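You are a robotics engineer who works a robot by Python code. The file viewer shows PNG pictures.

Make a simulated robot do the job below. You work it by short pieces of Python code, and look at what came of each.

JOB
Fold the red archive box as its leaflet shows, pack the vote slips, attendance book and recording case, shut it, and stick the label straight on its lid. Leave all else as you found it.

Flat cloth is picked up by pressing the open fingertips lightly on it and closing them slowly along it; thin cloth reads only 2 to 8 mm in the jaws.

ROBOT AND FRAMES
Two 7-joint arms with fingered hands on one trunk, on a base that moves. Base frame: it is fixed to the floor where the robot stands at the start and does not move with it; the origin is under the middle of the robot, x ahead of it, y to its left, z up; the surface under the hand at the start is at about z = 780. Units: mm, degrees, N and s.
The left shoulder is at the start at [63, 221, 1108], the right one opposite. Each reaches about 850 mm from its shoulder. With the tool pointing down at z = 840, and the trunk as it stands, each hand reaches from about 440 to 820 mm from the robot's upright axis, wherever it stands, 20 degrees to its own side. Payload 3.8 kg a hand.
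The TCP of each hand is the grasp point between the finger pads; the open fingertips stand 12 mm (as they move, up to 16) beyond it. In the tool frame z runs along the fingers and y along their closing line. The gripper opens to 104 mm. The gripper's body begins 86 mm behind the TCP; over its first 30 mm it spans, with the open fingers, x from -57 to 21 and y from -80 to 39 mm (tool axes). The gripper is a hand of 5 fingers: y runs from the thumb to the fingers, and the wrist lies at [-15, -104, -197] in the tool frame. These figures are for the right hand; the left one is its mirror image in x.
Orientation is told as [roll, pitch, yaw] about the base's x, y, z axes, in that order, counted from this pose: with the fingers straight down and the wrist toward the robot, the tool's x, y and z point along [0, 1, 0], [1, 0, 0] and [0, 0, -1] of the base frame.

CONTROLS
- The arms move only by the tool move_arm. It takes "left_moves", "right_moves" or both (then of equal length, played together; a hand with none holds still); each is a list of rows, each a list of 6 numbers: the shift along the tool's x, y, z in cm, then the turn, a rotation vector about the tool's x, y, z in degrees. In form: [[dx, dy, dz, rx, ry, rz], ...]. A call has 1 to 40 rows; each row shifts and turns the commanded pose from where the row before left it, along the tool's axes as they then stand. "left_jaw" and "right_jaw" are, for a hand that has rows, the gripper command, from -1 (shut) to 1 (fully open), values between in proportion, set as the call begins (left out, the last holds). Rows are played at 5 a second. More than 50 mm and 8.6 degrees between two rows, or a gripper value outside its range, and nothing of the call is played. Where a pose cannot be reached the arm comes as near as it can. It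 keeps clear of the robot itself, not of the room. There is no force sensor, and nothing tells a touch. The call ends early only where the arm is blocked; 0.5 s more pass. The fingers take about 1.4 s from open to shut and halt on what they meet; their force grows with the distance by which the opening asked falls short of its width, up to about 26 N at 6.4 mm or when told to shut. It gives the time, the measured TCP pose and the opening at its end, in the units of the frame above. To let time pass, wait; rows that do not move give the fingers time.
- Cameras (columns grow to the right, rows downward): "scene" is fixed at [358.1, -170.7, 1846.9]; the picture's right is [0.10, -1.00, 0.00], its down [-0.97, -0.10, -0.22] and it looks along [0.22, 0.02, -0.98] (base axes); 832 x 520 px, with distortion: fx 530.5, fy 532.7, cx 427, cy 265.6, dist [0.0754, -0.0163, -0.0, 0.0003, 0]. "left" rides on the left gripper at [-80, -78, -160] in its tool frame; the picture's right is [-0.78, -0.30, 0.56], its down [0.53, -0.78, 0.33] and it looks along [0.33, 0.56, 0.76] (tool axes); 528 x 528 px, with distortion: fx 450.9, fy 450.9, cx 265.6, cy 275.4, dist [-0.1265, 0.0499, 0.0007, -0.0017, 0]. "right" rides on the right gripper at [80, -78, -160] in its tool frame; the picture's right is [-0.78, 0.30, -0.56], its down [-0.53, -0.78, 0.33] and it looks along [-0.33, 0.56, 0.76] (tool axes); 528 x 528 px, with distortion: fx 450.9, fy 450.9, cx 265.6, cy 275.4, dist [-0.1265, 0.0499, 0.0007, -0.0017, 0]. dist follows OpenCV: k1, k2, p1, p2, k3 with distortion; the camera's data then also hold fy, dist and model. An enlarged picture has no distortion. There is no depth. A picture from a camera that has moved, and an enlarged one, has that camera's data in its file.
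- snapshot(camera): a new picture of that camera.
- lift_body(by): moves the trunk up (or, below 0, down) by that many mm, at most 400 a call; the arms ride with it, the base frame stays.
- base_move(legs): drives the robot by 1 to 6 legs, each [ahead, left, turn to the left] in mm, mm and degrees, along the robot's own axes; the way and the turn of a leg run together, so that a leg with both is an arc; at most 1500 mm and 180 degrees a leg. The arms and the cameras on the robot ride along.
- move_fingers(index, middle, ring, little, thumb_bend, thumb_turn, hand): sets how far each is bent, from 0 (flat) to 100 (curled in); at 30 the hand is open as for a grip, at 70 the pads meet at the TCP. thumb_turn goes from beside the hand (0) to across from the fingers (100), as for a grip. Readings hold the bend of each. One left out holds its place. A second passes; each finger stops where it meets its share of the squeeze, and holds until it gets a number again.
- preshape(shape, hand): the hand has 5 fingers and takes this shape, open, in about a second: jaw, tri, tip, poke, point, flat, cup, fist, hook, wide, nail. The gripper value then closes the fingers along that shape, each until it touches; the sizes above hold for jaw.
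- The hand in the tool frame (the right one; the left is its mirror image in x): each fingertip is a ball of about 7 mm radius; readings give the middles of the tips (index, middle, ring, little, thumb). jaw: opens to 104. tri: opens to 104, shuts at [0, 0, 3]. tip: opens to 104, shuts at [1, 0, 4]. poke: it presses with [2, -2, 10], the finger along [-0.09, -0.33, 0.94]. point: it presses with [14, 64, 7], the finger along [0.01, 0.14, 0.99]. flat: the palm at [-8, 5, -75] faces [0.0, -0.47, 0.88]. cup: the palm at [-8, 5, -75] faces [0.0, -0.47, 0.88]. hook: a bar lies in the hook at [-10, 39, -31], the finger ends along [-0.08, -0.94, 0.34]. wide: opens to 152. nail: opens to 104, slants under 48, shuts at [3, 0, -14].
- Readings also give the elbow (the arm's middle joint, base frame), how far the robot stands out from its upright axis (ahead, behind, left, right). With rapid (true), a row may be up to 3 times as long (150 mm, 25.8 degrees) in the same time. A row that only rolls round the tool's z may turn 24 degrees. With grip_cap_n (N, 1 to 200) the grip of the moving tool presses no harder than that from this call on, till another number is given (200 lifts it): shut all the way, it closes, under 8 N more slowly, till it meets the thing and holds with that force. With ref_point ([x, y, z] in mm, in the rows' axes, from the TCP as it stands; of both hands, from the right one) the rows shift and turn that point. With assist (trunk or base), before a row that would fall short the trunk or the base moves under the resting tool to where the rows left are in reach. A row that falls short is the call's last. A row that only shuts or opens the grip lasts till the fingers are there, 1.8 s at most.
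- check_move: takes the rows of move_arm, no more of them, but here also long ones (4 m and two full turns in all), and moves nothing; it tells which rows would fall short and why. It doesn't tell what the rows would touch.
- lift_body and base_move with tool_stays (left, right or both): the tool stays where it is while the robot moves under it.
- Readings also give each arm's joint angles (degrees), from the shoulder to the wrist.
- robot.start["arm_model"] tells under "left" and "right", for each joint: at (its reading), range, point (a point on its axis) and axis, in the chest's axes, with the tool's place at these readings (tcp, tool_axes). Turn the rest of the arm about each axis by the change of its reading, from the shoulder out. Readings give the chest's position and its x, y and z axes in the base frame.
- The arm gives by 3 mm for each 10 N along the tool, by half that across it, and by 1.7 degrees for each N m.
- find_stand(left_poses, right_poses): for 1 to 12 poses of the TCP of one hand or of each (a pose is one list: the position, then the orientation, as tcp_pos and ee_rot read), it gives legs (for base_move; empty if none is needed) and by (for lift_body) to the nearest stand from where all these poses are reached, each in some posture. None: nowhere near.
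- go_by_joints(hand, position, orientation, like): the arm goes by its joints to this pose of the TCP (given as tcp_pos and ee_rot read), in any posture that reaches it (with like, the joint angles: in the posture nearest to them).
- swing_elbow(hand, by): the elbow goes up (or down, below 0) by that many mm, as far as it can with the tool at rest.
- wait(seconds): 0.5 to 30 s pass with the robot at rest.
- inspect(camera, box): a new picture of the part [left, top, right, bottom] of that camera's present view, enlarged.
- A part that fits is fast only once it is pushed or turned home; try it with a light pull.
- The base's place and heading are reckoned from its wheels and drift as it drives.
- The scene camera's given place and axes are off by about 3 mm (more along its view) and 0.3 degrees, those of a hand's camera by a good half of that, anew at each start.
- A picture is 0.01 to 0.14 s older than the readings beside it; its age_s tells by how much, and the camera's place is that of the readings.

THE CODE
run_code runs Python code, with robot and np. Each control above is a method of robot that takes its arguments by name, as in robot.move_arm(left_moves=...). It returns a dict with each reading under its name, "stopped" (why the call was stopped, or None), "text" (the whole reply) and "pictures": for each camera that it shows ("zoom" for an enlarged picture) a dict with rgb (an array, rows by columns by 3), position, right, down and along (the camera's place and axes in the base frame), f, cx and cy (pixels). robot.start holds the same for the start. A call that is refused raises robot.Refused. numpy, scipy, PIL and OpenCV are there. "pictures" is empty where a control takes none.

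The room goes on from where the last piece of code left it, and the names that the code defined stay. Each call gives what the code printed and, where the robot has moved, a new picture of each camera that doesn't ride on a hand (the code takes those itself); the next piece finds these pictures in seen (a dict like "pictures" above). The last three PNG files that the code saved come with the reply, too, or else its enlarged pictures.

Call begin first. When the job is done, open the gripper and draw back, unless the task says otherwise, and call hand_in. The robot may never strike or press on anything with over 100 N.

Request:
begin()

```text
The code runs in /workdir/runs/start0.
time_s: 0.0
left_tcp_pos: [545.5, 109.5, 971.6]
left_ee_rot: [0.0, 0.1, 0.0]
left_finger_gap: 103.7
left_shape: jaw
left_bend: [30.0, 30.0, 30.0, 30.0, 30.0, 97.0]
left_fingertips: [[-6.1, 57.9, 2.8], [11.0, 58.8, 3.5], [27.8, 59.9, 0.3], [43.4, 57.1, -19.1], [-0.3, -59.9, 1.6]]
left_joint angles: [52.2, 5.6, -19.6, 112.5, 7.5, -114.7, 22.4]
left_elbow: [276.5, 237.8, 908.9]
right_tcp_pos: [549.7, -259.5, 961.8]
right_ee_rot: [-0.1, 0.0, -0.1]
right_finger_gap: 103.9
right_shape: jaw
right_bend: [30.0, 30.0, 30.0, 30.0, 30.0, 97.0]
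right_fingertips: [[5.4, 58.8, 3.0], [-10.3, 59.3, 4.1], [-27.6, 59.1, -0.3], [-43.4, 56.6, -18.8], [0.0, -59.7, 2.2]]
right_joint angles: [55.0, 50.8, -24.9, 113.8, 48.8, -93.5, 33.9]
right_elbow: [216.7, -438.7, 986.5]
trunk travel left (down, up): [-189.0, 267.0]
robot x, y, heading: [-2.9, 0.7, 0.1]
stands out: [626.0, 316.0, 301.0, 520.0]
chest position: [24.5, -0.1, 1114.6]
chest axes: [[0.9825, 0.0, -0.1863], [0.0, 1.0, 0.0001], [0.1863, -0.0001, 0.9825]]
at 0 s; pictures: scene
```

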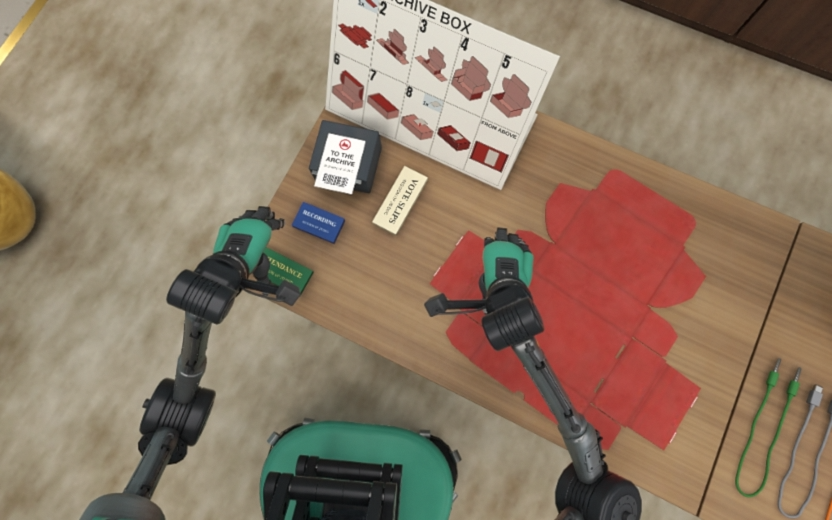

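```python
import numpy as np, cv2
from PIL import Image
print(robot.start.keys())
print({k:(v if k!='rgb' else v.shape) for k,v in robot.start['pictures']['scene'].items()})
def save(r,name,key=None):
    p=r['pictures']; k=key or list(p.keys())[0]
    Image.fromarray(p[k]['rgb']).save(name); return p[k]
r=robot.inspect(camera='scene',box=[320,0,570,200]); p=save(r,'a.png'); print(r['text'], p['rgb'].shape)
r=robot.inspect(camera='scene',box=[420,150,730,470]); save(r,'b.png')
r=robot.inspect(camera='scene',box=[240,110,450,320]); save(r,'c.png')
print(robot.start['arm_model'])
```

```text
dict_keys(['stopped', 'text', 'time_s', 'left_tcp_pos', 'left_ee_rot', 'left_finger_gap', 'left_shape', 'left_bend', 'left_fingertips', 'left_joint angles', 'left_elbow', 'right_tcp_pos', 'right_ee_rot', 'right_finger_gap', 'right_shape', 'right_bend', 'right_fingertips', 'right_joint angles', 'right_elbow', 'trunk travel left (down, up)', 'robot x, y, heading', 'stands out', 'chest position', 'chest axes', 'pictures', 'arm_model'])
{'position': array([ 358.1, -170.7, 1846.9]), 'right': array([ 0.0986, -0.9951,  0.    ]), 'down': array([-0.9716, -0.0963, -0.2163]), 'along': array([ 0.2152,  0.0213, -0.9763]), 'f': 530.5, 'cx': 427.0, 'cy': 265.6, 'fy': 532.7, 'dist': array([ 0.0754, -0.0163, -0.    ,  0.0003,  0.    ]), 'model': 'radial', 'age_s': 0.045, 'rgb': (520, 832, 3)}
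2.66 times; it has an f, cx and cy of its own (518, 832, 3)
{'left': {'at': [52.2, 5.61, -19.64, 112.52, 7.46, -114.74, 22.43], 'range': [[-66.0, 170.0], [-23.0, 147.0], [-147.0, 147.0], [2.0, 144.0], [-164.0, 164.0], [-115.0, 115.0], [-172.0, 172.0]], 'point': [[39.6, 152.1, 0.2], [39.6, 221.2, 0.2], [108.5, 229.7, -53.2], [287.2, 239.8, -156.4], [342.3, 202.4, -70.2], [399.4, 125.1, 131.1], [440.0, 125.1, 94.1]], 'axis': [[0.0, -1.0, 0.0001], [0.6126, 0.0, 0.7904], [-0.7866, -0.0978, 0.6097], [-0.1331, -0.9373, -0.322], [-0.2557, 0.3464, -0.9026], [-0.2562, -0.9245, -0.2822], [-0.7395, -0.0005, 0.6731]], 'slides': [False, False, False, False, False, False, False], 'tcp': [538.6, 110.2, -43.3], 'tool_axes': [[-0.0006, 1.0, 0.0], [0.9826, 0.0006, 0.1855], [0.1855, 0.0001, -0.9826]]}, 'right': {'at': [54.96, 50.82, -24.89, 113.82, 48.76, -93.54, 33.88], 'range': [[-66.0, 170.0], [-23.0, 147.0], [-147.0, 147.0], [2.0, 144.0], [-164.0, 164.0], [-115.0, 115.0], [-172.0, 172.0]], 'point': [[39.6, -152.0, 0.2], [39.6, -221.0, 0.2], [85.0, -288.9, -31.5], [214.0, -439.5, -89.2], [291.1, -398.9, -23.7], [405.3, -274.8, 122.3], [446.0, -274.8, 85.3]], 'axis': [[0.0, -1.0, 0.0001], [-0.5739, 0.0, -0.8189], [0.5174, -0.7752, -0.3626], [-0.3342, -0.5731, 0.7482], [0.5117, 0.5564, 0.6547], [0.3749, -0.8302, 0.4126], [0.74, -0.0001, -0.6726]], 'slides': [False, False, False, False, False, False, False], 'tcp': [544.6, -259.9, -52.0], 'tool_axes': [[0.0, 1.0, -0.0001], [0.9825, 0.0, 0.1862], [0.1862, -0.0001, -0.9825]]}}
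at 0 s; pictures: a.png, b.png, c.png
```

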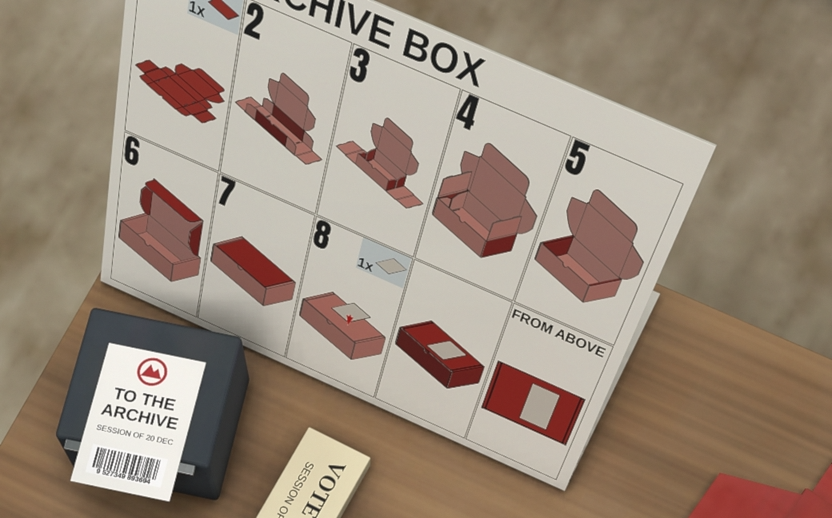

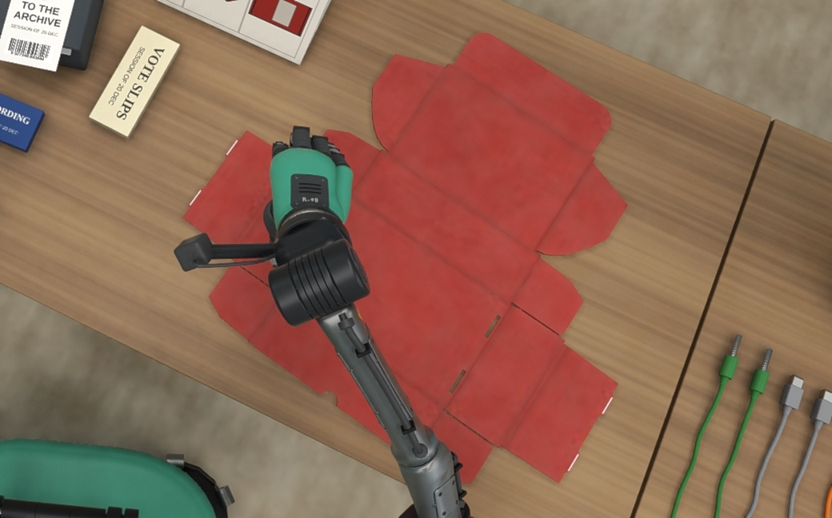

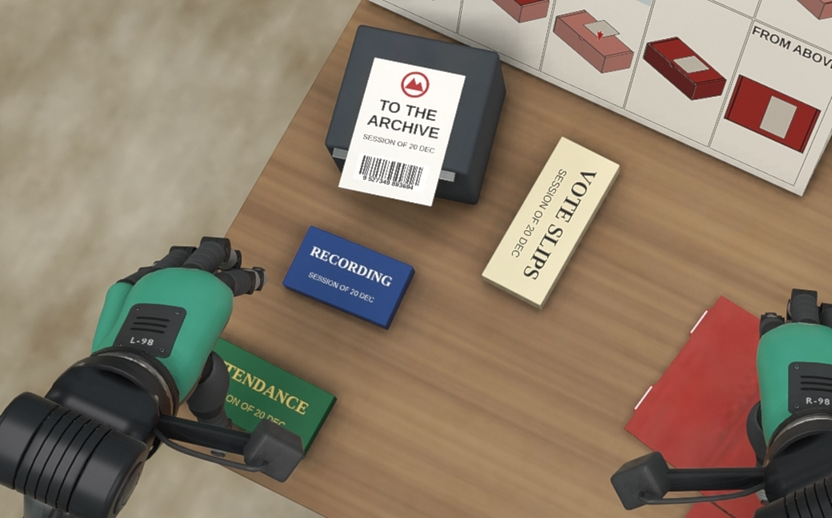

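```python
r=robot.inspect(camera='scene',box=[335,0,455,90]); p=save(r,'a.png'); print(r['text'], p['rgb'].shape)
r=robot.inspect(camera='scene',box=[435,40,555,130]); save(r,'b.png')
r=robot.inspect(camera='scene',box=[325,60,445,150]); save(r,'c.png')
```

```text
5.97 times; it has an f, cx and cy of its own (518, 832, 3)
at 0 s; pictures: a.png, b.png, c.png
```

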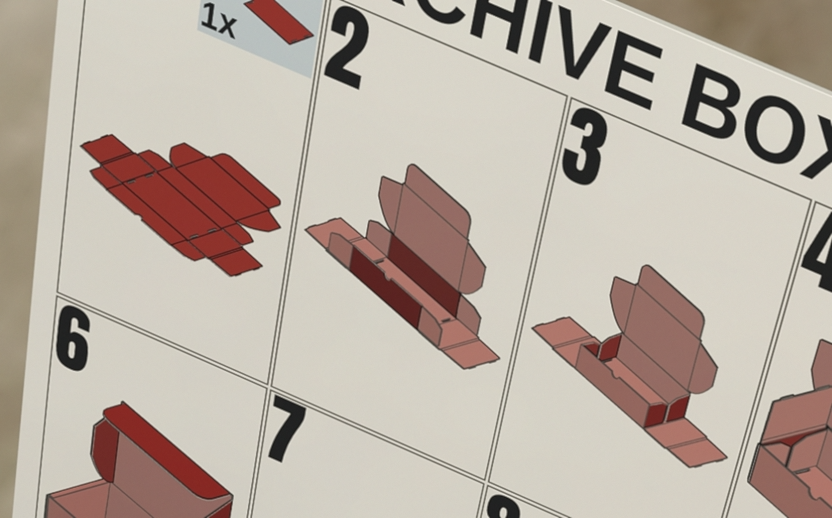

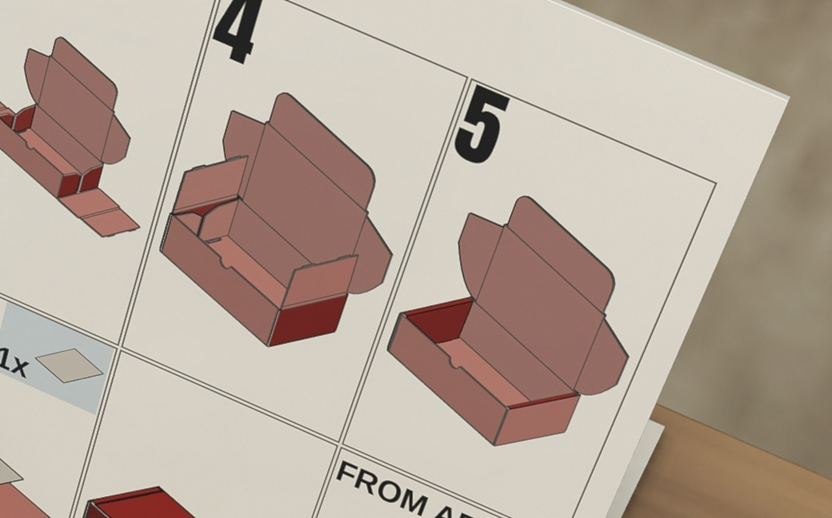

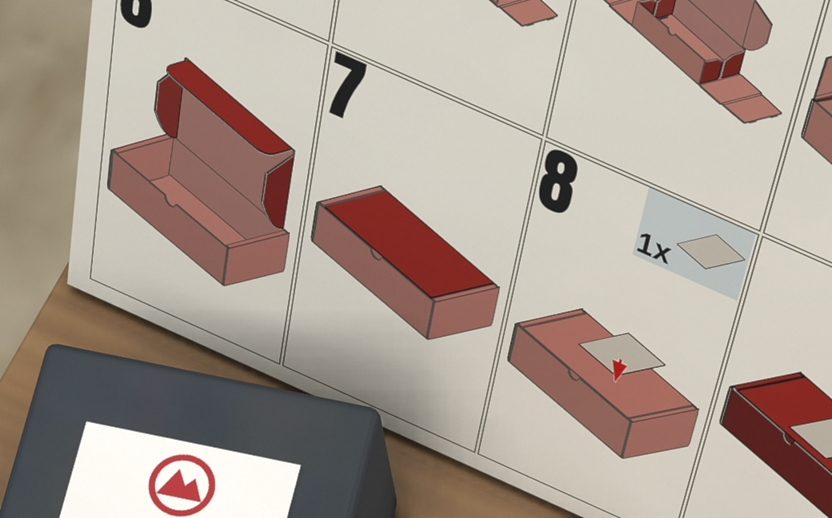

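```python
r=robot.snapshot(camera='left'); p=save(r,'a.png'); print(r['text'], p['rgb'].shape)
r=robot.snapshot(camera='right'); save(r,'b.png')
r=robot.inspect(camera='scene',box=[410,95,530,185]); save(r,'c.png')
```

```text
taken (528, 528, 3)
at 0 s; pictures: a.png, b.png, c.png
```

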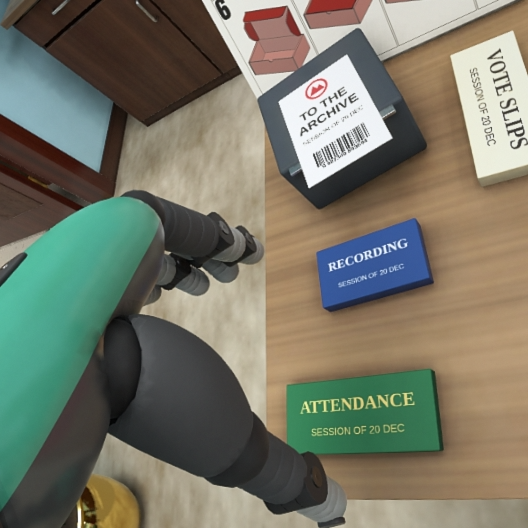

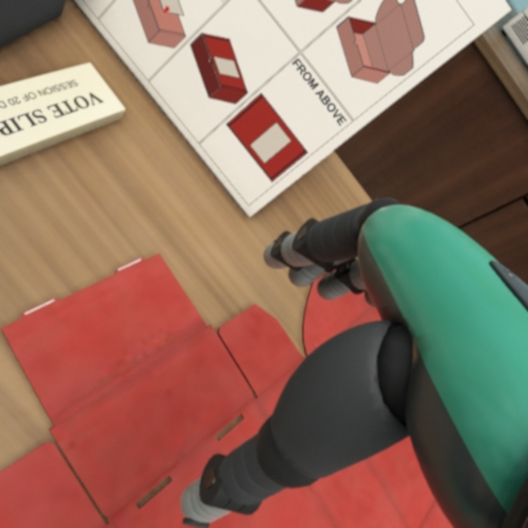

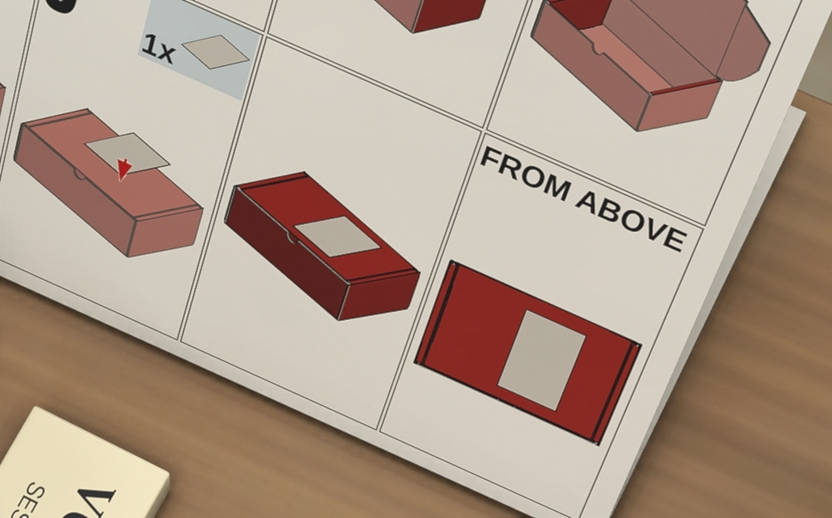

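```python
lib = r'''
import numpy as np, cv2
from PIL import Image, ImageDraw
from scipy.spatial.transform import Rotation as Rot
R0=np.array([[0,1,0],[1,0,0],[0,0,-1.]]).T
def rpy2R(e): return Rot.from_euler('xyz',e,degrees=True).as_matrix()@R0
def R2rpy(R): return Rot.from_matrix(R@R0.T).as_euler('xyz',degrees=True)
def camK(p):
    K=np.array([[p['f'],0,p['cx']],[0,p.get('fy',p['f']),p['cy']],[0,0,1.]])
    d=np.array(p.get('dist',np.zeros(5)),float)
    Rc=np.array([p['right'],p['down'],p['along']],float)
    return K,d,Rc,np.array(p['position'],float)
def ray(p,uv):
    K,d,Rc,o=camK(p)
    uv=np.array(uv,float).reshape(-1,1,2)
    n=cv2.undistortPointsIter(uv,K,d,None,None,(3,50,1e-9)).reshape(-1,2)
    v=np.c_[n,np.ones(len(n))]@Rc
    return o,v/np.linalg.norm(v,axis=1)[:,None]
def onz(p,uv,z):
    o,v=ray(p,uv); t=(z-o[2])/v[:,2]
    return np.squeeze(o+v*t[:,None])
def proj(p,X):
    K,d,Rc,o=camK(p)
    X=np.array(X,float).reshape(-1,3); c=(X-o)@Rc.T
    x=c[:,0]/c[:,2]; y=c[:,1]/c[:,2]; r2=x*x+y*y
    k1,k2,p1,p2,k3=d
    rad=1+k1*r2+k2*r2**2+k3*r2**3
    xd=x*rad+2*p1*x*y+p2*(r2+2*x*x); yd=y*rad+p1*(r2+2*y*y)+2*p2*x*y
    out=np.c_[K[0,0]*xd+K[0,2],K[1,1]*yd+K[1,2]]
    out[(c[:,2]<=1)|(r2>2.0)]=-1e4
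    return out
def tri(obs):
    A=np.zeros((3,3)); b=np.zeros(3); L=[]
    for p,uv in obs:
        o,v=ray(p,uv); v=v[0]; M=np.eye(3)-np.outer(v,v); A+=M; b+=M@o; L.append((o,M))
    X=np.linalg.solve(A,b)
    return X,[round(float(np.linalg.norm(M@(X-o))),2) for o,M in L]
def ortho(p,org,ex,ey,xr,yr,s=2,grid=50):
    # image right = ex, up = ey
    xs=np.arange(xr[0],xr[1],1/s); ys=np.arange(yr[1],yr[0],-1/s)
    XX,YY=np.meshgrid(xs,ys)
    P=np.array(org)+XX[...,None]*np.array(ex)+YY[...,None]*np.array(ey)
    uv=proj(p,P.reshape(-1,3)).reshape(XX.shape+(2,)).astype(np.float32)
    im=cv2.remap(p['rgb'],uv[...,0],uv[...,1],cv2.INTER_CUBIC)
    im=np.ascontiguousarray(im)
    if grid:
        for x in range(int(np.ceil(xr[0]/grid))*grid,int(xr[1]),grid):
            c=int(round((x-xr[0])*s))
            for y in range(int(np.ceil(yr[0]/grid))*grid,int(yr[1]),grid):
                r_=int(round((yr[1]-y)*s)); cv2.drawMarker(im,(c,r_),(0,255,255),cv2.MARKER_CROSS,7,1)
            cv2.putText(im,str(x),(c+2,12),0,0.4,(255,255,0),1)
        for y in range(int(np.ceil(yr[0]/grid))*grid,int(yr[1]),grid):
            r_=int(round((yr[1]-y)*s)); cv2.putText(im,str(y),(2,r_-2),0,0.4,(255,255,0),1)
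    return im
def sv(im,name):
    if isinstance(im,dict): im=im['rgb']
    Image.fromarray(np.ascontiguousarray(im)).save(name)
'''
open('lib.py','w').write(lib); exec(lib)
np.set_printoptions(precision=1,suppress=True,linewidth=160)
def snap(c): 
    r=robot.snapshot(camera=c); return list(r['pictures'].values())[0]
def zoom(c,box):
    r=robot.inspect(camera=c,box=[int(b) for b in box]); return list(r['pictures'].values())[0]
S0=robot.start['pictures']['scene']; L0=snap('left'); Rr0=snap('right')
print({k:v for k,v in L0.items() if k!='rgb'})
sv(ortho(S0,[0,0,780],[0,-1,0],[1,0,0],(-250,900),(50,950),1,100),'a.png')
print(onz(S0,[[302,315],[590,445],[699,516],[801,224],[537,113],[325,108]],780))
```

```text
{'position': array([ 467.8,   30.5, 1132.1]), 'right': array([-0.3, -0.8, -0.6]), 'down': array([-0.8,  0.5, -0.3]), 'along': array([ 0.6,  0.3, -0.8]), 'f': 450.9, 'cx': 265.6, 'cy': 275.4, 'fy': 450.9, 'dist': array([-0.1,  0. ,  0. , -0. ,  0. ]), 'model': 'radial', 'age_s': 0.05}
[[ 467.7   92.6  780. ]
 [ 279.3 -488.2  780. ]
 [ 180.8 -684.1  780. ]
 [ 753.8 -894.   780. ]
 [ 954.3 -352.4  780. ]
 [ 920.6  108.9  780. ]]
at 0 s; pictures: a.png
```

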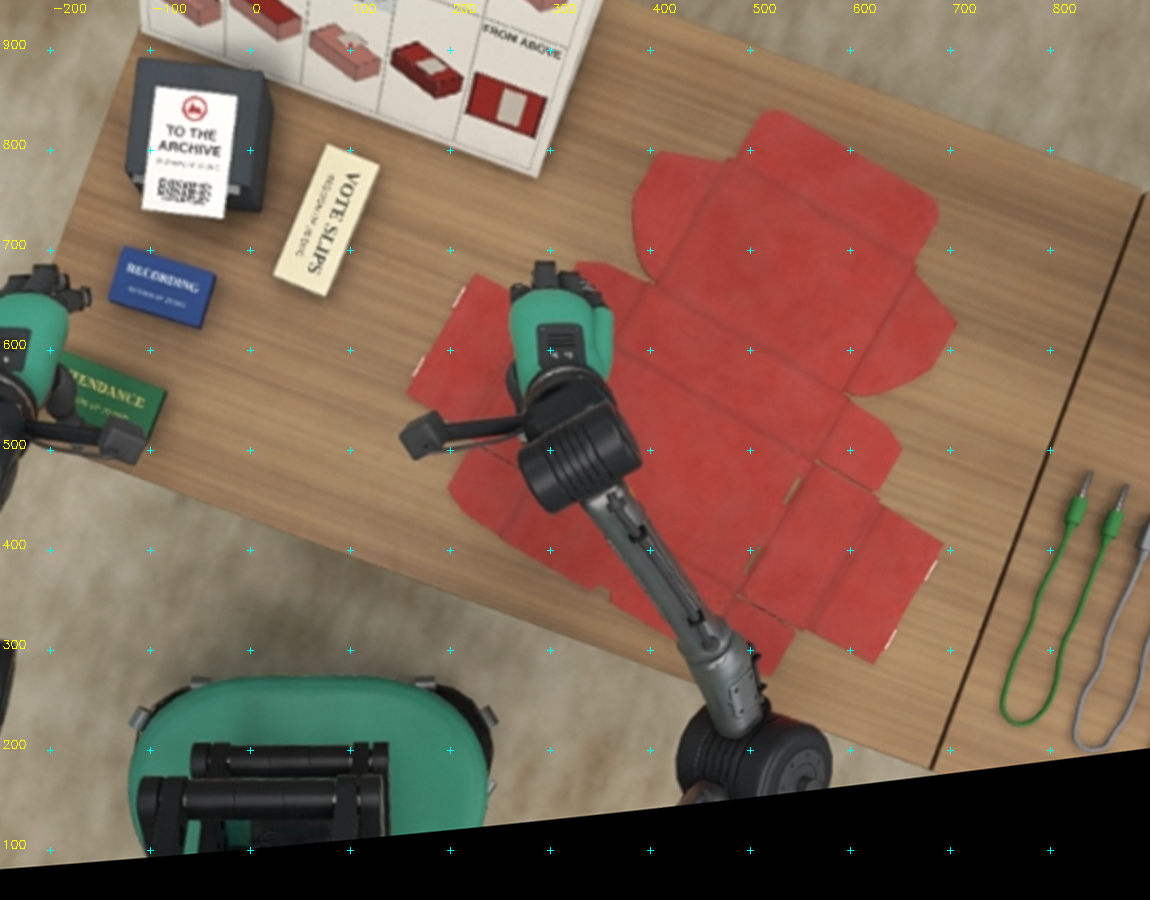

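```python
lib2 = r'''
from scipy.spatial.transform import Slerp
ST={}
def upd(r):
    for k,v in r.items():
        if k not in('pictures','text'): ST[k]=v
    return r
def pose(h): return np.array(ST[h+'_tcp_pos'],float), rpy2R(ST[h+'_ee_rot'])
def tips(h):
    p,R=pose(h); return p+np.array(ST[h+'_fingertips'])@R.T
'''
open('lib2.py','w').write(lib2); exec(lib2)
upd(robot.start)
r=upd(robot.base_move(legs=[[-40,-110,0],[0,0,-30]])); print(r['text'])
print({k:{a:b for a,b in v.items() if a!='rgb'} for k,v in r['pictures'].items()})
```

```text
time_s: 2.8
left_tcp_pos: [486.2, -290.3, 972.1]
left_ee_rot: [0.1, 0.0, -30.2]
left_finger_gap: 103.7
left_shape: jaw
left_bend: [30.0, 30.0, 30.0, 30.0, 30.0, 97.0]
left_fingertips: [[-6.1, 57.9, 2.8], [11.0, 58.8, 3.5], [27.8, 59.9, 0.3], [43.4, 57.1, -19.1], [-0.3, -59.9, 1.6]]
left_joint angles: [52.2, 5.6, -19.7, 112.5, 7.4, -114.8, 22.4]
left_elbow: [321.9, -44.9, 912.0]
right_tcp_pos: [304.4, -613.1, 962.0]
right_ee_rot: [0.1, 0.0, -30.1]
right_finger_gap: 103.9
right_shape: jaw
right_bend: [30.0, 30.0, 30.0, 30.0, 30.0, 97.0]
right_fingertips: [[5.4, 58.8, 3.0], [-10.3, 59.3, 4.1], [-27.6, 59.1, -0.3], [-43.4, 56.6, -18.8], [0.0, -59.7, 2.2]]
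right_joint angles: [54.9, 50.8, -24.8, 113.8, 48.8, -93.4, 33.9]
right_elbow: [-72.2, -604.1, 986.2]
trunk travel left (down, up): [-189.0, 267.0]
robot x, y, heading: [-39.6, -112.2, -30.4]
stands out: [626.0, 360.0, 322.0, 520.0]
chest position: [-20.4, -125.1, 1114.6]
chest axes: [[0.8499, -0.493, -0.1861], [0.5019, 0.8649, 0.0006], [0.1607, -0.0939, 0.9825]]
{}
at 3 s; pictures: scene
```

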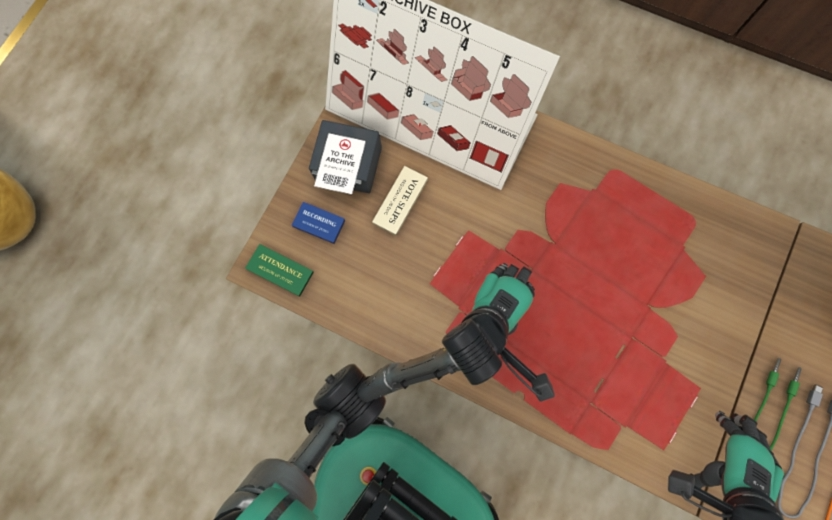

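```python
lib3 = r'''
CMD={}
def mkrows(p0,Ra,wps,n_list):
    rows=[]; p,R=p0.copy(),Ra.copy()
    for (pt,Rt),n in zip(wps,n_list):
        ps,Rs=p.copy(),R.copy()
        rv=Rot.from_matrix(Rs.T@Rt).as_rotvec()
        for i in range(1,n+1):
            pn=ps+(pt-ps)*i/n; Rn=Rs@Rot.from_rotvec(rv*i/n).as_matrix()
            rows.append(list(R.T@(pn-p)/10)+list(Rot.from_matrix(R.T@Rn).as_rotvec(degrees=True)))
            p,R=pn,Rn
    return [[float(x) for x in r] for r in rows]
def nsteps(p0,Ra,wps,v,w):
    ns=[];p,R=p0,Ra
    for pt,Rt in wps:
        a=np.degrees(np.linalg.norm(Rot.from_matrix(R.T@Rt).as_rotvec()))
        ns.append(int(max(1,np.ceil(np.linalg.norm(pt-p)/v-1e-6),np.ceil(a/w-1e-6)))); p,R=pt,Rt
    return ns
def plan(left=None,right=None,v=30,w=7,start=None):
    H={}
    for h,wp in(('left',left),('right',right)):
        if wp is None: continue
        if isinstance(wp,tuple): wp=[wp]
        H[h]=[(np.array(a,float),np.array(b,float)) for a,b in wp]
    st={h:(start[h] if start and h in start else pose(h)) for h in H}
    ns={h:nsteps(*st[h],H[h],v,w) for h in H}
    if len(H)==2:
        assert len(H['left'])==len(H['right'])
        m=[max(a,b) for a,b in zip(ns['left'],ns['right'])]; ns={h:m for h in H}
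    return {h:mkrows(*st[h],H[h],ns[h]) for h in H},H
'''
open('lib3.py','w').write(lib3); exec(lib3)
p,R=pose('left')
a=np.radians(-30); fw=np.array([np.cos(a),np.sin(a),0]); lf=np.array([-np.sin(a),np.cos(a),0])
tgt=p+lf*260+np.array([0,0,20])-fw*30
rows,H=plan(left=(tgt,R))
r=upd(robot.move_arm(left_moves=rows['left'])); print(r['text']); print(tgt)
S1=snap('scene')
Z1=zoom('scene',[420,160,720,460])
sv(ortho(Z1,[480,-410,782],-lf,fw,(-300,300),(-200,400),2,50),'a.png')
```

```text
time_s: 5.1
left_tcp_pos: [589.6, -48.5, 992.4]
left_ee_rot: [0.0, -0.1, -30.2]
left_finger_gap: 103.7
left_shape: jaw
left_bend: [30.0, 30.0, 30.0, 30.0, 30.0, 97.0]
left_fingertips: [[-6.1, 57.9, 2.8], [11.0, 58.8, 3.5], [27.8, 59.9, 0.3], [43.4, 57.1, -19.1], [-0.3, -59.9, 1.6]]
left_joint angles: [40.3, 49.2, 5.3, 113.4, 50.8, -101.7, 14.5]
left_elbow: [339.2, 180.6, 960.7]
right_tcp_pos: [305.5, -612.4, 961.3]
right_ee_rot: [0.0, 0.0, -30.1]
right_finger_gap: 103.9
right_shape: jaw
right_bend: [30.0, 30.0, 30.0, 30.0, 30.0, 97.0]
right_fingertips: [[5.4, 58.8, 3.0], [-10.3, 59.3, 4.1], [-27.6, 59.1, -0.3], [-43.4, 56.6, -18.8], [0.0, -59.7, 2.2]]
right_joint angles: [55.0, 50.8, -24.9, 113.8, 48.8, -93.5, 33.9]
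right_elbow: [-73.7, -600.6, 989.2]
left joints allow a turn about the tool's z of: [150.0, -60.0]
trunk travel left (down, up): [-189.0, 267.0]
robot x, y, heading: [-39.6, -112.2, -30.4]
stands out: [626.0, 359.0, 518.0, 520.0]
chest position: [-20.0, -124.8, 1114.5]
chest axes: [[0.8503, -0.4922, -0.1865], [0.501, 0.8654, 0.0002], [0.1613, -0.0936, 0.9825]]
[590.2 -50.1 992.1]
at 5 s; pictures: scene, a.png
```

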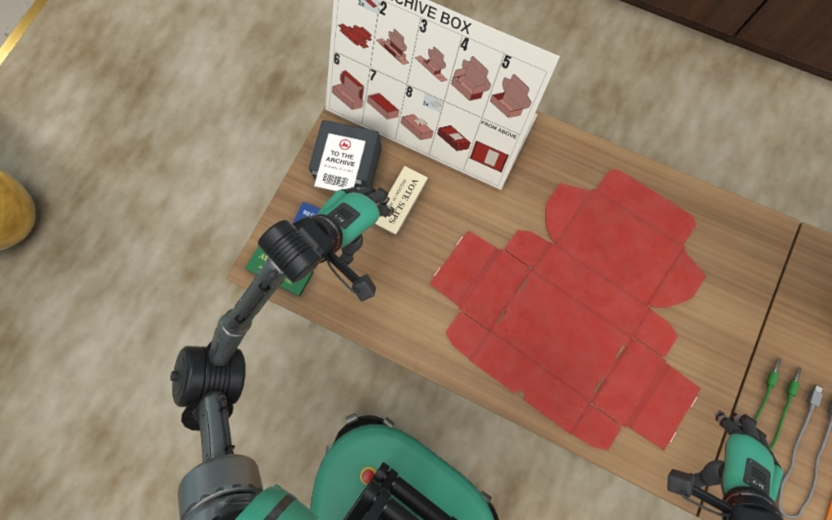

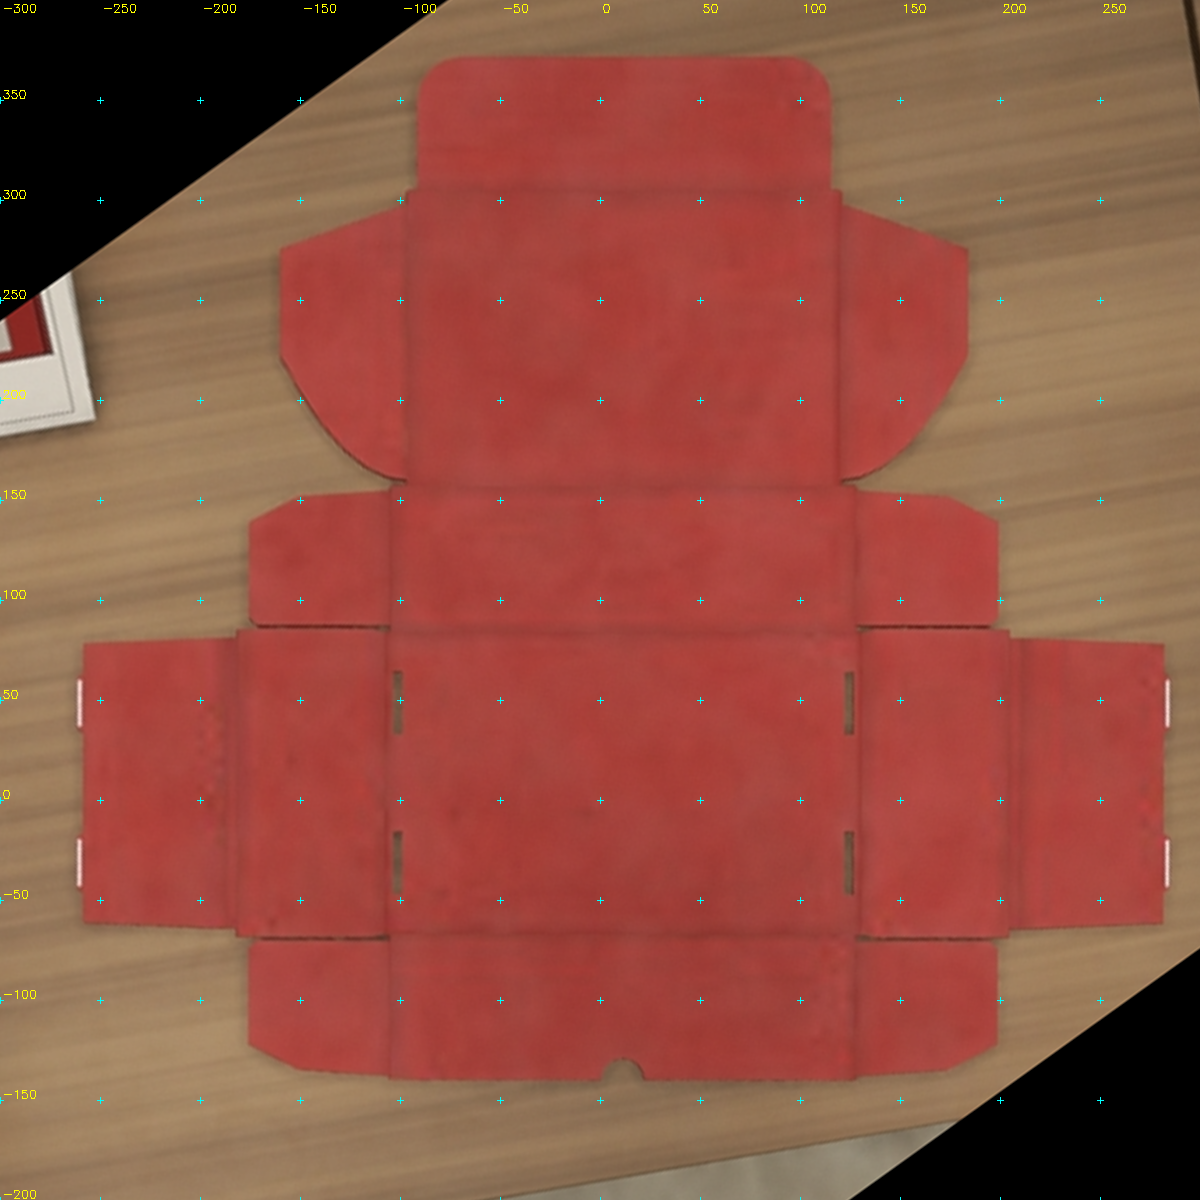

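```python
lib4 = r'''
def setW(org,ang):
    global WO,WR
    a=np.radians(ang); fw=np.array([np.cos(a),np.sin(a),0]); rt=np.array([np.sin(a),-np.cos(a),0])
    WO=np.array(org,float); WR=np.c_[rt,fw,[0,0,1.]]
def w2b(p): return np.array(p,float)@WR.T+WO
def b2w(p): return (np.array(p,float)-WO)@WR
RD=np.array([[-1,0,0],[0,1,0],[0,0,-1.]]).T   # tool down, in W
def rx(a): return Rot.from_euler('x',a,degrees=True).as_matrix()
def ry(a): return Rot.from_euler('y',a,degrees=True).as_matrix()
def rz(a): return Rot.from_euler('z',a,degrees=True).as_matrix()
def ori(yaw=0,pitch=0,roll=0):
    # pitch>0: fingers swing from down to ahead; roll>0: fingers swing to the right(+x); yaw>0 ccw from above
    return rz(yaw)@ry(-roll)@rx(pitch)@RD
def wpose(h):
    p,R=pose(h); return b2w(p),WR.T@R
def wtips(h): return b2w(tips(h))
def orthoW(p,z=2,xr=(-300,300),yr=(-200,400),s=1.5,grid=50):
    return ortho(p,w2b([0,0,z]),WR[:,0],WR[:,1],xr,yr,s,grid)
def onzW(p,uv,z): return b2w(onz(p,uv,z+WO[2]))
def triW(obs):
    X,e=tri(obs); return b2w(X),e
def projW(p,X): return proj(p,w2b(X))
'''
open('lib4.py','w').write(lib4); exec(lib4)
setW(np.array([480,-410,780])-12*lf+8.5*fw,-30)
print(WO, wpose('left'), wpose('right')[0])
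FD={}
for b in [0,10,20,30,40,50,60,70,80,90,100]:
    r=upd(robot.move_fingers(hand='right',index=b,middle=b,ring=b,little=b,thumb_bend=0,thumb_turn=0))
    FD[b]=np.array(r['right_fingertips']); print(b,r['right_bend'],r['right_fingertips'])
r=upd(robot.move_fingers(hand='right',index=0,middle=0,ring=0,little=0))
for tt in [0,30,60,100]:
  for tb in [0,30,70,100]:
    r=upd(robot.move_fingers(hand='right',thumb_bend=tb,thumb_turn=tt)); print(tt,tb,r['right_bend'][4:],r['right_fingertips'][4])
for s in ['flat','cup','point','poke','hook','fist','wide','tip','tri','nail','jaw']:
    r=upd(robot.preshape(hand='right',shape=s)); print(s,r['right_bend'],r['right_fingertips'],r['right_finger_gap'])
```

```text
[ 481.4 -424.6  780. ] (array([-379.9,  -94.3,  212.4]), array([[-1.,  0.,  0.],
       [ 0.,  1.,  0.],
       [ 0.,  0., -1.]])) [250.5 -58.4 181.3]
0 [17.0, 0.0, 0.0, 0.0, 3.0, 52.0] [[9.9, 76.0, -6.5], [-10.7, 106.5, -19.2], [-32.6, 98.7, -24.3], [-54.2, 77.7, -37.0], [67.6, -74.3, -28.8]]
10 [9.0, 10.0, 10.0, 11.0, 2.0, 14.0] [[9.4, 86.6, -12.8], [-8.8, 92.3, -7.7], [-30.7, 86.2, -13.5], [-48.5, 67.8, -29.0], [102.3, -54.8, -72.1]]
20 [21.0, 20.0, 20.0, 19.0, 0.0, 5.0] [[7.5, 72.8, -4.5], [-10.7, 75.4, 0.7], [-29.0, 73.9, -5.9], [-45.9, 64.5, -25.0], [106.9, -47.8, -89.2]]
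30 [30.0, 30.0, 30.0, 31.0, 0.0, 5.0] [[5.9, 59.7, 3.7], [-10.9, 59.1, 4.9], [-27.1, 59.2, 0.2], [-43.7, 55.6, -17.5], [106.9, -47.8, -89.2]]
40 [39.0, 40.0, 40.0, 41.0, 0.0, 5.0] [[5.9, 47.2, 4.4], [-11.1, 46.0, 3.8], [-28.3, 46.7, 0.7], [-42.8, 46.2, -14.3], [106.9, -47.8, -89.2]]
50 [50.0, 50.0, 49.0, 45.0, 0.0, 5.0] [[6.3, 33.8, 4.1], [-11.4, 33.6, 3.4], [-28.0, 34.4, -0.2], [-44.2, 42.0, -12.8], [106.9, -47.8, -89.2]]
60 [60.0, 60.0, 60.0, 54.0, 0.0, 5.0] [[6.3, 20.1, 3.5], [-11.2, 19.8, 3.7], [-27.9, 19.2, 0.7], [-42.2, 28.5, -10.7], [106.9, -47.8, -89.2]]
70 [69.0, 70.0, 70.0, 68.0, 0.0, 5.0] [[6.1, 6.8, 3.6], [-10.9, 7.0, 4.3], [-26.1, 7.8, 0.0], [-40.9, 11.9, -12.1], [106.9, -47.8, -89.2]]
80 [76.0, 79.0, 80.0, 74.0, 0.0, 5.0] [[4.8, -7.1, -5.6], [-10.5, -8.9, -14.1], [-24.8, -10.8, -19.2], [-41.1, 0.3, -16.9], [106.9, -47.8, -89.2]]
90 [84.0, 89.0, 89.0, 83.0, 0.0, 5.0] [[3.5, -15.8, -23.1], [-10.3, -15.3, -37.1], [-23.7, -17.5, -40.7], [-32.5, -14.2, -32.1], [106.9, -47.8, -89.2]]
100 [92.0, 99.0, 99.0, 91.0, 0.0, 5.0] [[4.6, -16.1, -41.8], [-9.5, -7.8, -56.0], [-23.6, -10.2, -62.6], [-29.1, -18.1, -48.8], [106.9, -47.8, -89.2]]
0 0 [0.0, 5.0] [106.9, -47.8, -89.2]
0 30 [29.0, 1.0] [107.9, -27.4, -80.5]
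0 70 [34.0, 17.0] [91.2, 13.5, -59.9]
0 100 [96.0, 27.0] [55.5, 41.1, -51.0]
30 0 [21.0, 27.0] [92.7, -55.2, -47.9]
30 30 [34.0, 28.0] [91.8, -47.2, -42.1]
30 70 [72.0, 28.0] [77.3, -0.6, -28.6]
30 100 [99.0, 20.0] [35.4, 38.8, -43.8]
60 0 [35.0, 33.0] [84.2, -54.7, -36.0]
60 30 [31.0, 59.0] [59.1, -58.3, -12.5]
60 70 [2.0, 57.0] [51.0, -21.3, -4.2]
60 100 [79.0, 47.0] [44.1, 14.8, -10.0]
100 0 [6.0, 57.0] [54.7, -74.7, -18.2]
100 30 [31.0, 99.0] [0.2, -59.3, 1.4]
100 70 [32.0, 100.0] [-2.1, -18.2, 5.0]
100 100 [80.0, 87.0] [5.1, 15.6, -5.1]
flat [0.0, 0.0, 0.0, 0.0, 34.0, 20.0] [[11.8, 96.0, -25.3], [-10.1, 107.3, -20.3], [-32.3, 98.5, -24.4], [-55.5, 75.9, -36.6], [41.6, 54.3, -43.6]] 95.8
cup [0.0, 0.0, 0.0, 0.0, 32.0, 16.0] [[18.4, 98.8, -27.8], [-10.0, 108.7, -23.5], [-36.8, 99.0, -25.7], [-63.9, 77.0, -40.8], [51.2, 44.2, -36.4]] 58.9
point [28.0, 99.0, 98.0, 95.0, 98.0, 60.0] [[13.5, 64.2, -1.2], [-8.8, -7.3, -55.5], [-24.7, -9.3, -60.0], [-36.4, -10.1, -60.1], [17.5, 31.9, -25.7]] 0.2
poke [71.0, 90.0, 92.0, 92.0, 100.0, 94.0] [[1.5, 2.3, 4.2], [-9.1, -2.8, -41.6], [-24.2, -6.3, -51.0], [-38.7, -9.1, -55.5], [11.5, 1.1, -39.3]] 0.2
hook [58.0, 51.0, 54.0, 62.0, 75.0, 17.0] [[8.8, 34.3, -15.9], [-10.7, 38.9, -10.1], [-27.4, 34.1, -13.6], [-47.2, 26.1, -27.9], [48.8, 49.0, -41.5]] 40.0
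fist [99.0, 98.0, 98.0, 96.0, 88.0, 63.0] [[5.7, -5.8, -57.1], [-9.0, -6.9, -55.2], [-25.2, -11.1, -59.4], [-36.6, -10.1, -62.4], [21.0, 20.5, -20.1]] 0.0
wide [17.0, 18.0, 21.0, 12.0, 0.0, 81.0] [[6.3, 79.7, -11.7], [-11.6, 79.0, -11.1], [-27.9, 73.2, -11.4], [-46.2, 69.4, -28.7], [3.9, -80.6, -11.1]] 126.0
tip [29.0, 92.0, 94.0, 91.0, 30.0, 97.0] [[0.4, 59.0, 2.1], [-9.4, -2.9, -46.1], [-26.0, -5.6, -53.4], [-36.5, -7.3, -53.1], [0.2, -60.8, 1.3]] 103.9
tri [30.0, 33.0, 95.0, 96.0, 30.0, 97.0] [[9.2, 58.7, 2.0], [-9.1, 55.8, 3.9], [-24.1, -6.7, -55.2], [-37.6, -9.5, -61.1], [-0.2, -58.8, 2.0]] 102.3
nail [30.0, 90.0, 95.0, 96.0, 30.0, 97.0] [[0.5, 58.1, 1.5], [-9.3, -2.0, -43.8], [-24.1, -6.7, -55.2], [-37.6, -9.5, -61.1], [-0.2, -58.8, 2.0]] 103.7
jaw [31.0, 35.0, 36.0, 41.0, 30.0, 97.0] [[5.5, 58.8, 2.5], [-11.0, 52.4, 3.7], [-28.1, 49.9, 1.6], [-42.5, 47.1, -14.5], [-0.2, -58.8, 2.0]] 98.1
at 53 s; pictures: scene
```

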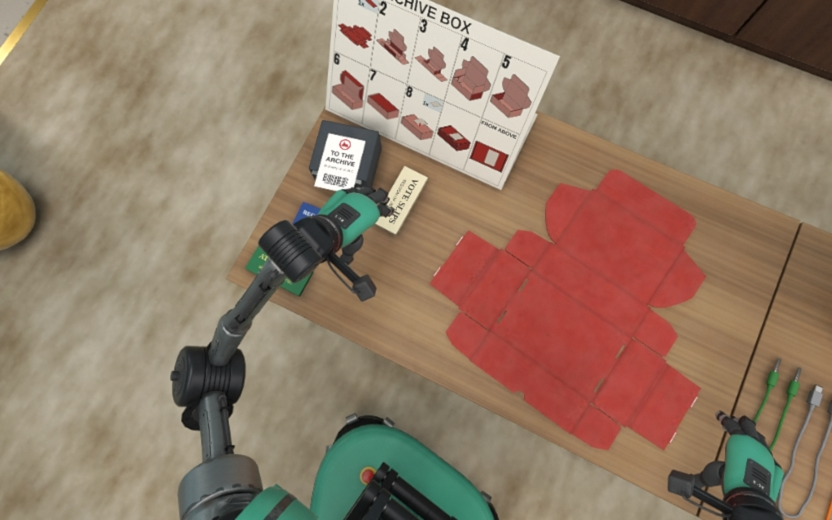

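```python
lib5 = r'''
AM=robot.start['arm_model']
def chest(): return np.array(ST['chest position'],float), np.array(ST['chest axes'],float).T
def fk_chest(h,q):
    m=AM[h]; R=np.eye(3); t=np.zeros(3); pts=[]; axs=[]
    for i in range(7):
        a=np.array(m['axis'][i]); a=a/np.linalg.norm(a); p=np.array(m['point'][i])
        pts.append(R@p+t); axs.append(R@a)
        Ri=Rot.from_rotvec(a*np.radians(q[i]-m['at'][i])).as_matrix()
        t=R@(p-Ri@p)+t; R=R@Ri
    return R@np.array(m['tcp'])+t, R@np.array(m['tool_axes']).T, np.array(pts), np.array(axs)
def fkW(h,q,ch=None):
    cp,cR=ch or chest(); p,R,pts,axs=fk_chest(h,q)
    return b2w(cR@p+cp), WR.T@cR@R, b2w(pts@cR.T+cp), axs@cR.T@WR
def ikW(h,p,R,q0=None,ch=None,iters=150,margin=2):
    q=np.array(ST[h+'_joint angles'] if q0 is None else q0,float); rg=np.array(AM[h]['range'],float); lo=rg[:,0]+margin; hi=rg[:,1]-margin
    for it in range(iters):
        pp,RR,pts,axs=fkW(h,q,ch)
        e=np.r_[p-pp,200*Rot.from_matrix(R@RR.T).as_rotvec()]
        if np.linalg.norm(e)<0.1: break
        J=np.r_[np.cross(axs,pp-pts).T,200*axs.T]
        Wt=np.ones(7)
        for k in range(3):
            Jw=J*Wt; dq=Wt*(Jw.T@np.linalg.solve(Jw@Jw.T+200*np.eye(6),e)); dq=np.degrees(dq)
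            bad=((q<=lo+1e-6)&(dq<0))|((q>=hi-1e-6)&(dq>0))
            if not bad.any(): break
            Wt[bad]=0
        mx=np.abs(dq).max()
        if mx>15: dq*=15/mx
        q=np.clip(q+dq,lo,hi)
    return q,np.linalg.norm(e[:3]),np.degrees(np.linalg.norm(e[3:])/200)
def _b(wp):
    if wp is None: return None
    if isinstance(wp,tuple): wp=[wp]
    return [(w2b(p),WR@R) for p,R in wp]
def chk(left=None,right=None):
    rows,H=plan(_b(left),_b(right),v=45,w=8)
    if max(len(x) for x in rows.values())>40: rows,H=plan(_b(left),_b(right),v=150,w=30)
    r=robot.check_move(**{h+'_moves':rows[h] for h in rows}); return r['text']
def show(h):
    p,R=wpose(h); print(h,'tcp',p,'z',np.round(R[:,2],2).tolist(),'y',np.round(R[:,1],2).tolist(),'q',ST[h+'_joint angles'],'gap',ST[h+'_finger_gap'])
def go(left=None,right=None,v=30,w=7,quiet=False,start=None,**kw):
    rows,H=plan(_b(left),_b(right),v,w,start)
    n=max(len(x) for x in rows.values()); r=None
    for i in range(0,n,40):
        r=upd(robot.move_arm(**{h+'_moves':rows[h][i:i+40] for h in rows},**kw))
        if r['stopped']: print('STOPPED:',r['stopped']); break
    for h in H:
        CMD[h]=H[h][-1]
        p,R=pose(h); e=(p-H[h][-1][0])@WR; a=np.degrees(Rot.from_matrix(R@H[h][-1][1].T).as_rotvec())@WR
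        if not quiet or np.linalg.norm(e)>3: print(h,'at',b2w(p),'err',e,'rot err',a,'q',ST[h+'_joint angles'])
    return r
def fingers(h,wait=0,**kw):
    r=upd(robot.move_fingers(hand=h,**kw))
    if wait: r=upd(robot.wait(seconds=wait))
    return r
def shape(h,s,wait=1.0):
    r=upd(robot.preshape(hand=h,shape=s))
    if wait: r=upd(robot.wait(seconds=wait))
    return r
CAMP={'left':np.array([-80,-78,-160.]),'right':np.array([80,-78,-160.])}
def camR(h):
    s=1 if h=='right' else -1
    return np.array([[-0.78,0.30*s,-0.56*s],[-0.53*s,-0.78,0.33],[-0.33*s,0.56,0.76]])
def lookpose(h,cpos,target,spin=0):
    al=np.array(target,float)-cpos; al/=np.linalg.norm(al)
    rt=np.cross(al,[0,0,1.]); rt/=np.linalg.norm(rt); dn=np.cross(al,rt)
    C=np.array([rt,dn,al]); C=rz(spin).T@C
    U,_,Vt=np.linalg.svd(camR(h)); M=U@Vt
    R=C.T@M
    return np.array(cpos,float)-R@CAMP[h],R
'''
open('lib5.py','w').write(lib5); exec(lib5)
for h in ('left','right'):
    p,R,pts,axs=fkW(h,ST[h+'_joint angles']); print(p,wpose(h)[0]); print(pts, b2w(ST[h+'_elbow']))
print(b2w(ST['chest position']))
for spin in (-60,-30,0,30,60):
    p,R=lookpose('left',np.array([-330,-160,110.]),[0,0,0],spin); print(spin,p,R[:,2],R[:,1],p+R@np.array([15,-104,-197]),ikW('left',p,R))
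```

```text
[-379.3  -94.2  211.1] [-379.6  -94.3  212.2]
[[-162.8 -544.4  327.5]
 [-231.9 -544.3  327.5]
 [-298.  -515.9  277.6]
 [-454.2 -425.   177.5]
 [-449.6 -339.8  245.3]
 [-394.6 -198.1  408.6]
 [-394.5 -165.2  364.6]] [-453.1 -425.7  180.7]
[250.  -59.1 182.2] [251.3 -59.6 183.3]
[[ 141.3 -544.7  327.5]
 [ 210.3 -544.8  327.5]
 [ 278.3 -506.3  287.9]
 [ 429.3 -390.7  207.3]
 [ 388.8 -302.8  257.3]
 [ 264.9 -163.3  379.5]
 [ 264.9 -130.2  335.6]] [ 430.3 -387.3  208.8]
[ -10.7 -583.5  334.7]
-60 [-154.2 -110.9   40.9] [ 1.  -0.2  0.1] [ 0.2  1.  -0. ] [-363.2 -184.4   13.2] (array([ 16.3,  -0.7,  22.6,  85.7,  89.8, -84.2,   4.7]), np.float64(0.0030408746335323215), np.float64(0.0010178180621779084))
-30 [-163.  -102.2   27.2] [ 0.9 -0.3 -0.2] [0.3 0.9 0.3] [-383.8 -135.2   23. ] (array([ 24.5,   8.9,  15.5,  73.7,  96. , -88.8, -24.9]), np.float64(0.023971744220033734), np.float64(0.006128218213158227))
0 [-172.2  -87.6   20.9] [ 0.8 -0.2 -0.5] [0.6 0.6 0.6] [-392.4  -94.    57. ] (array([ 32.4,  16.2,   6.9,  67.3,  97.9, -92. , -51.4]), np.float64(0.019362304115582357), np.float64(0.004963259737621242))
30 [-179.4  -70.8   23.7] [ 0.6 -0.  -0.8] [0.7 0.2 0.6] [-386.9  -71.6  106. ] (array([ 37. ,  21.8,  -1.2,  69.1,  97. , -92. , -74.1]), np.float64(0.013690012969724158), np.float64(0.0035774097718991498))
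60 [-182.6  -56.5   34.9] [ 0.5  0.2 -0.8] [ 0.9 -0.2  0.5] [-368.7  -74.2  157. ] (array([ 37.7,  27.5,  -7.6,  78.3,  94.3, -88.2, -93.6]), np.float64(0.008786302929435857), np.float64(0.002223294190535833))
at 53 s; pictures: none, as the robot has not moved
```

```python
p,R=lookpose('left',np.array([-370,-130,165.]),[-120,30,20],30); print(p, p+R@np.array([0,-60,0]))
print(chk(left=(p,R)))
r=go(left=(p,R))
L1=snap('left'); sv(L1,'a.png')
```

```text
[-244.7  -32.5   51.6] [-292.4  -53.6   21.9]
every row is in reach
left fingertips at the last pose, as now bent (base frame): [[564.0, -248.0, 859.0], [580.0, -253.0, 855.0], [597.0, -256.0, 855.0], [617.0, -248.0, 866.0], [581.0, -147.0, 800.0]]
left at [-245.   -32.5   51.1] err [-0.3 -0.  -0.5] rot err [-0.1 -0.1  0. ] q [46.6, 26.0, 0.1, 62.0, 89.3, -94.2, -67.3]
at 56 s; pictures: scene, a.png
```

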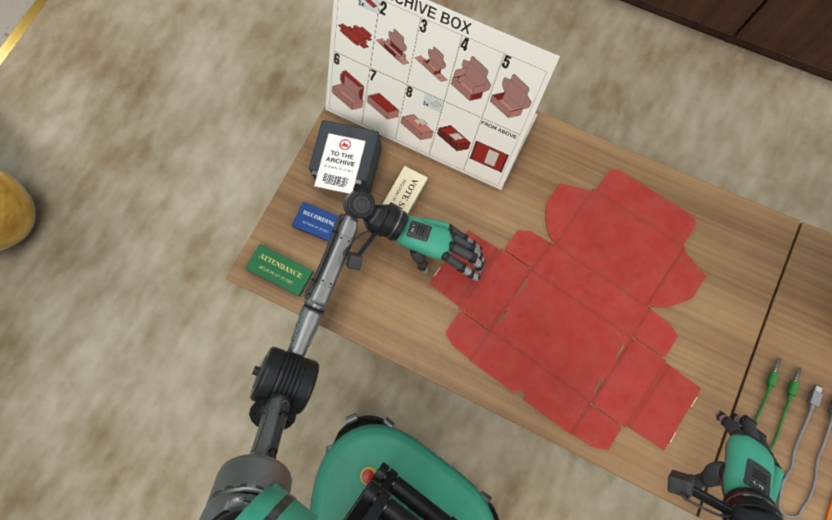

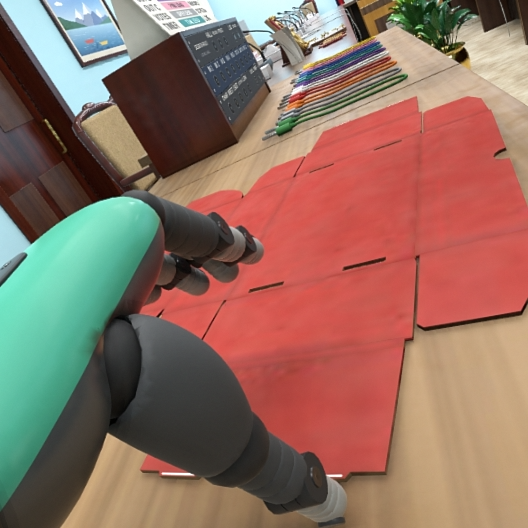

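```python
Za=zoom('left',[400,220,528,348]); sv(Za,'a.png')
Zb=zoom('left',[290,400,418,528]); sv(Zb,'b.png')
Zc=zoom('left',[180,190,300,310]); sv(Zc,'c.png')
print(wtips('left'))
```

```text
[[-195.8  -17.8   78.7]
 [-199.5   -1.6   74.8]
 [-205.1   14.6   74.5]
 [-222.2   28.8   86.1]
 [-291.6  -54.    20.2]]
at 56 s; pictures: a.png, b.png, c.png
```

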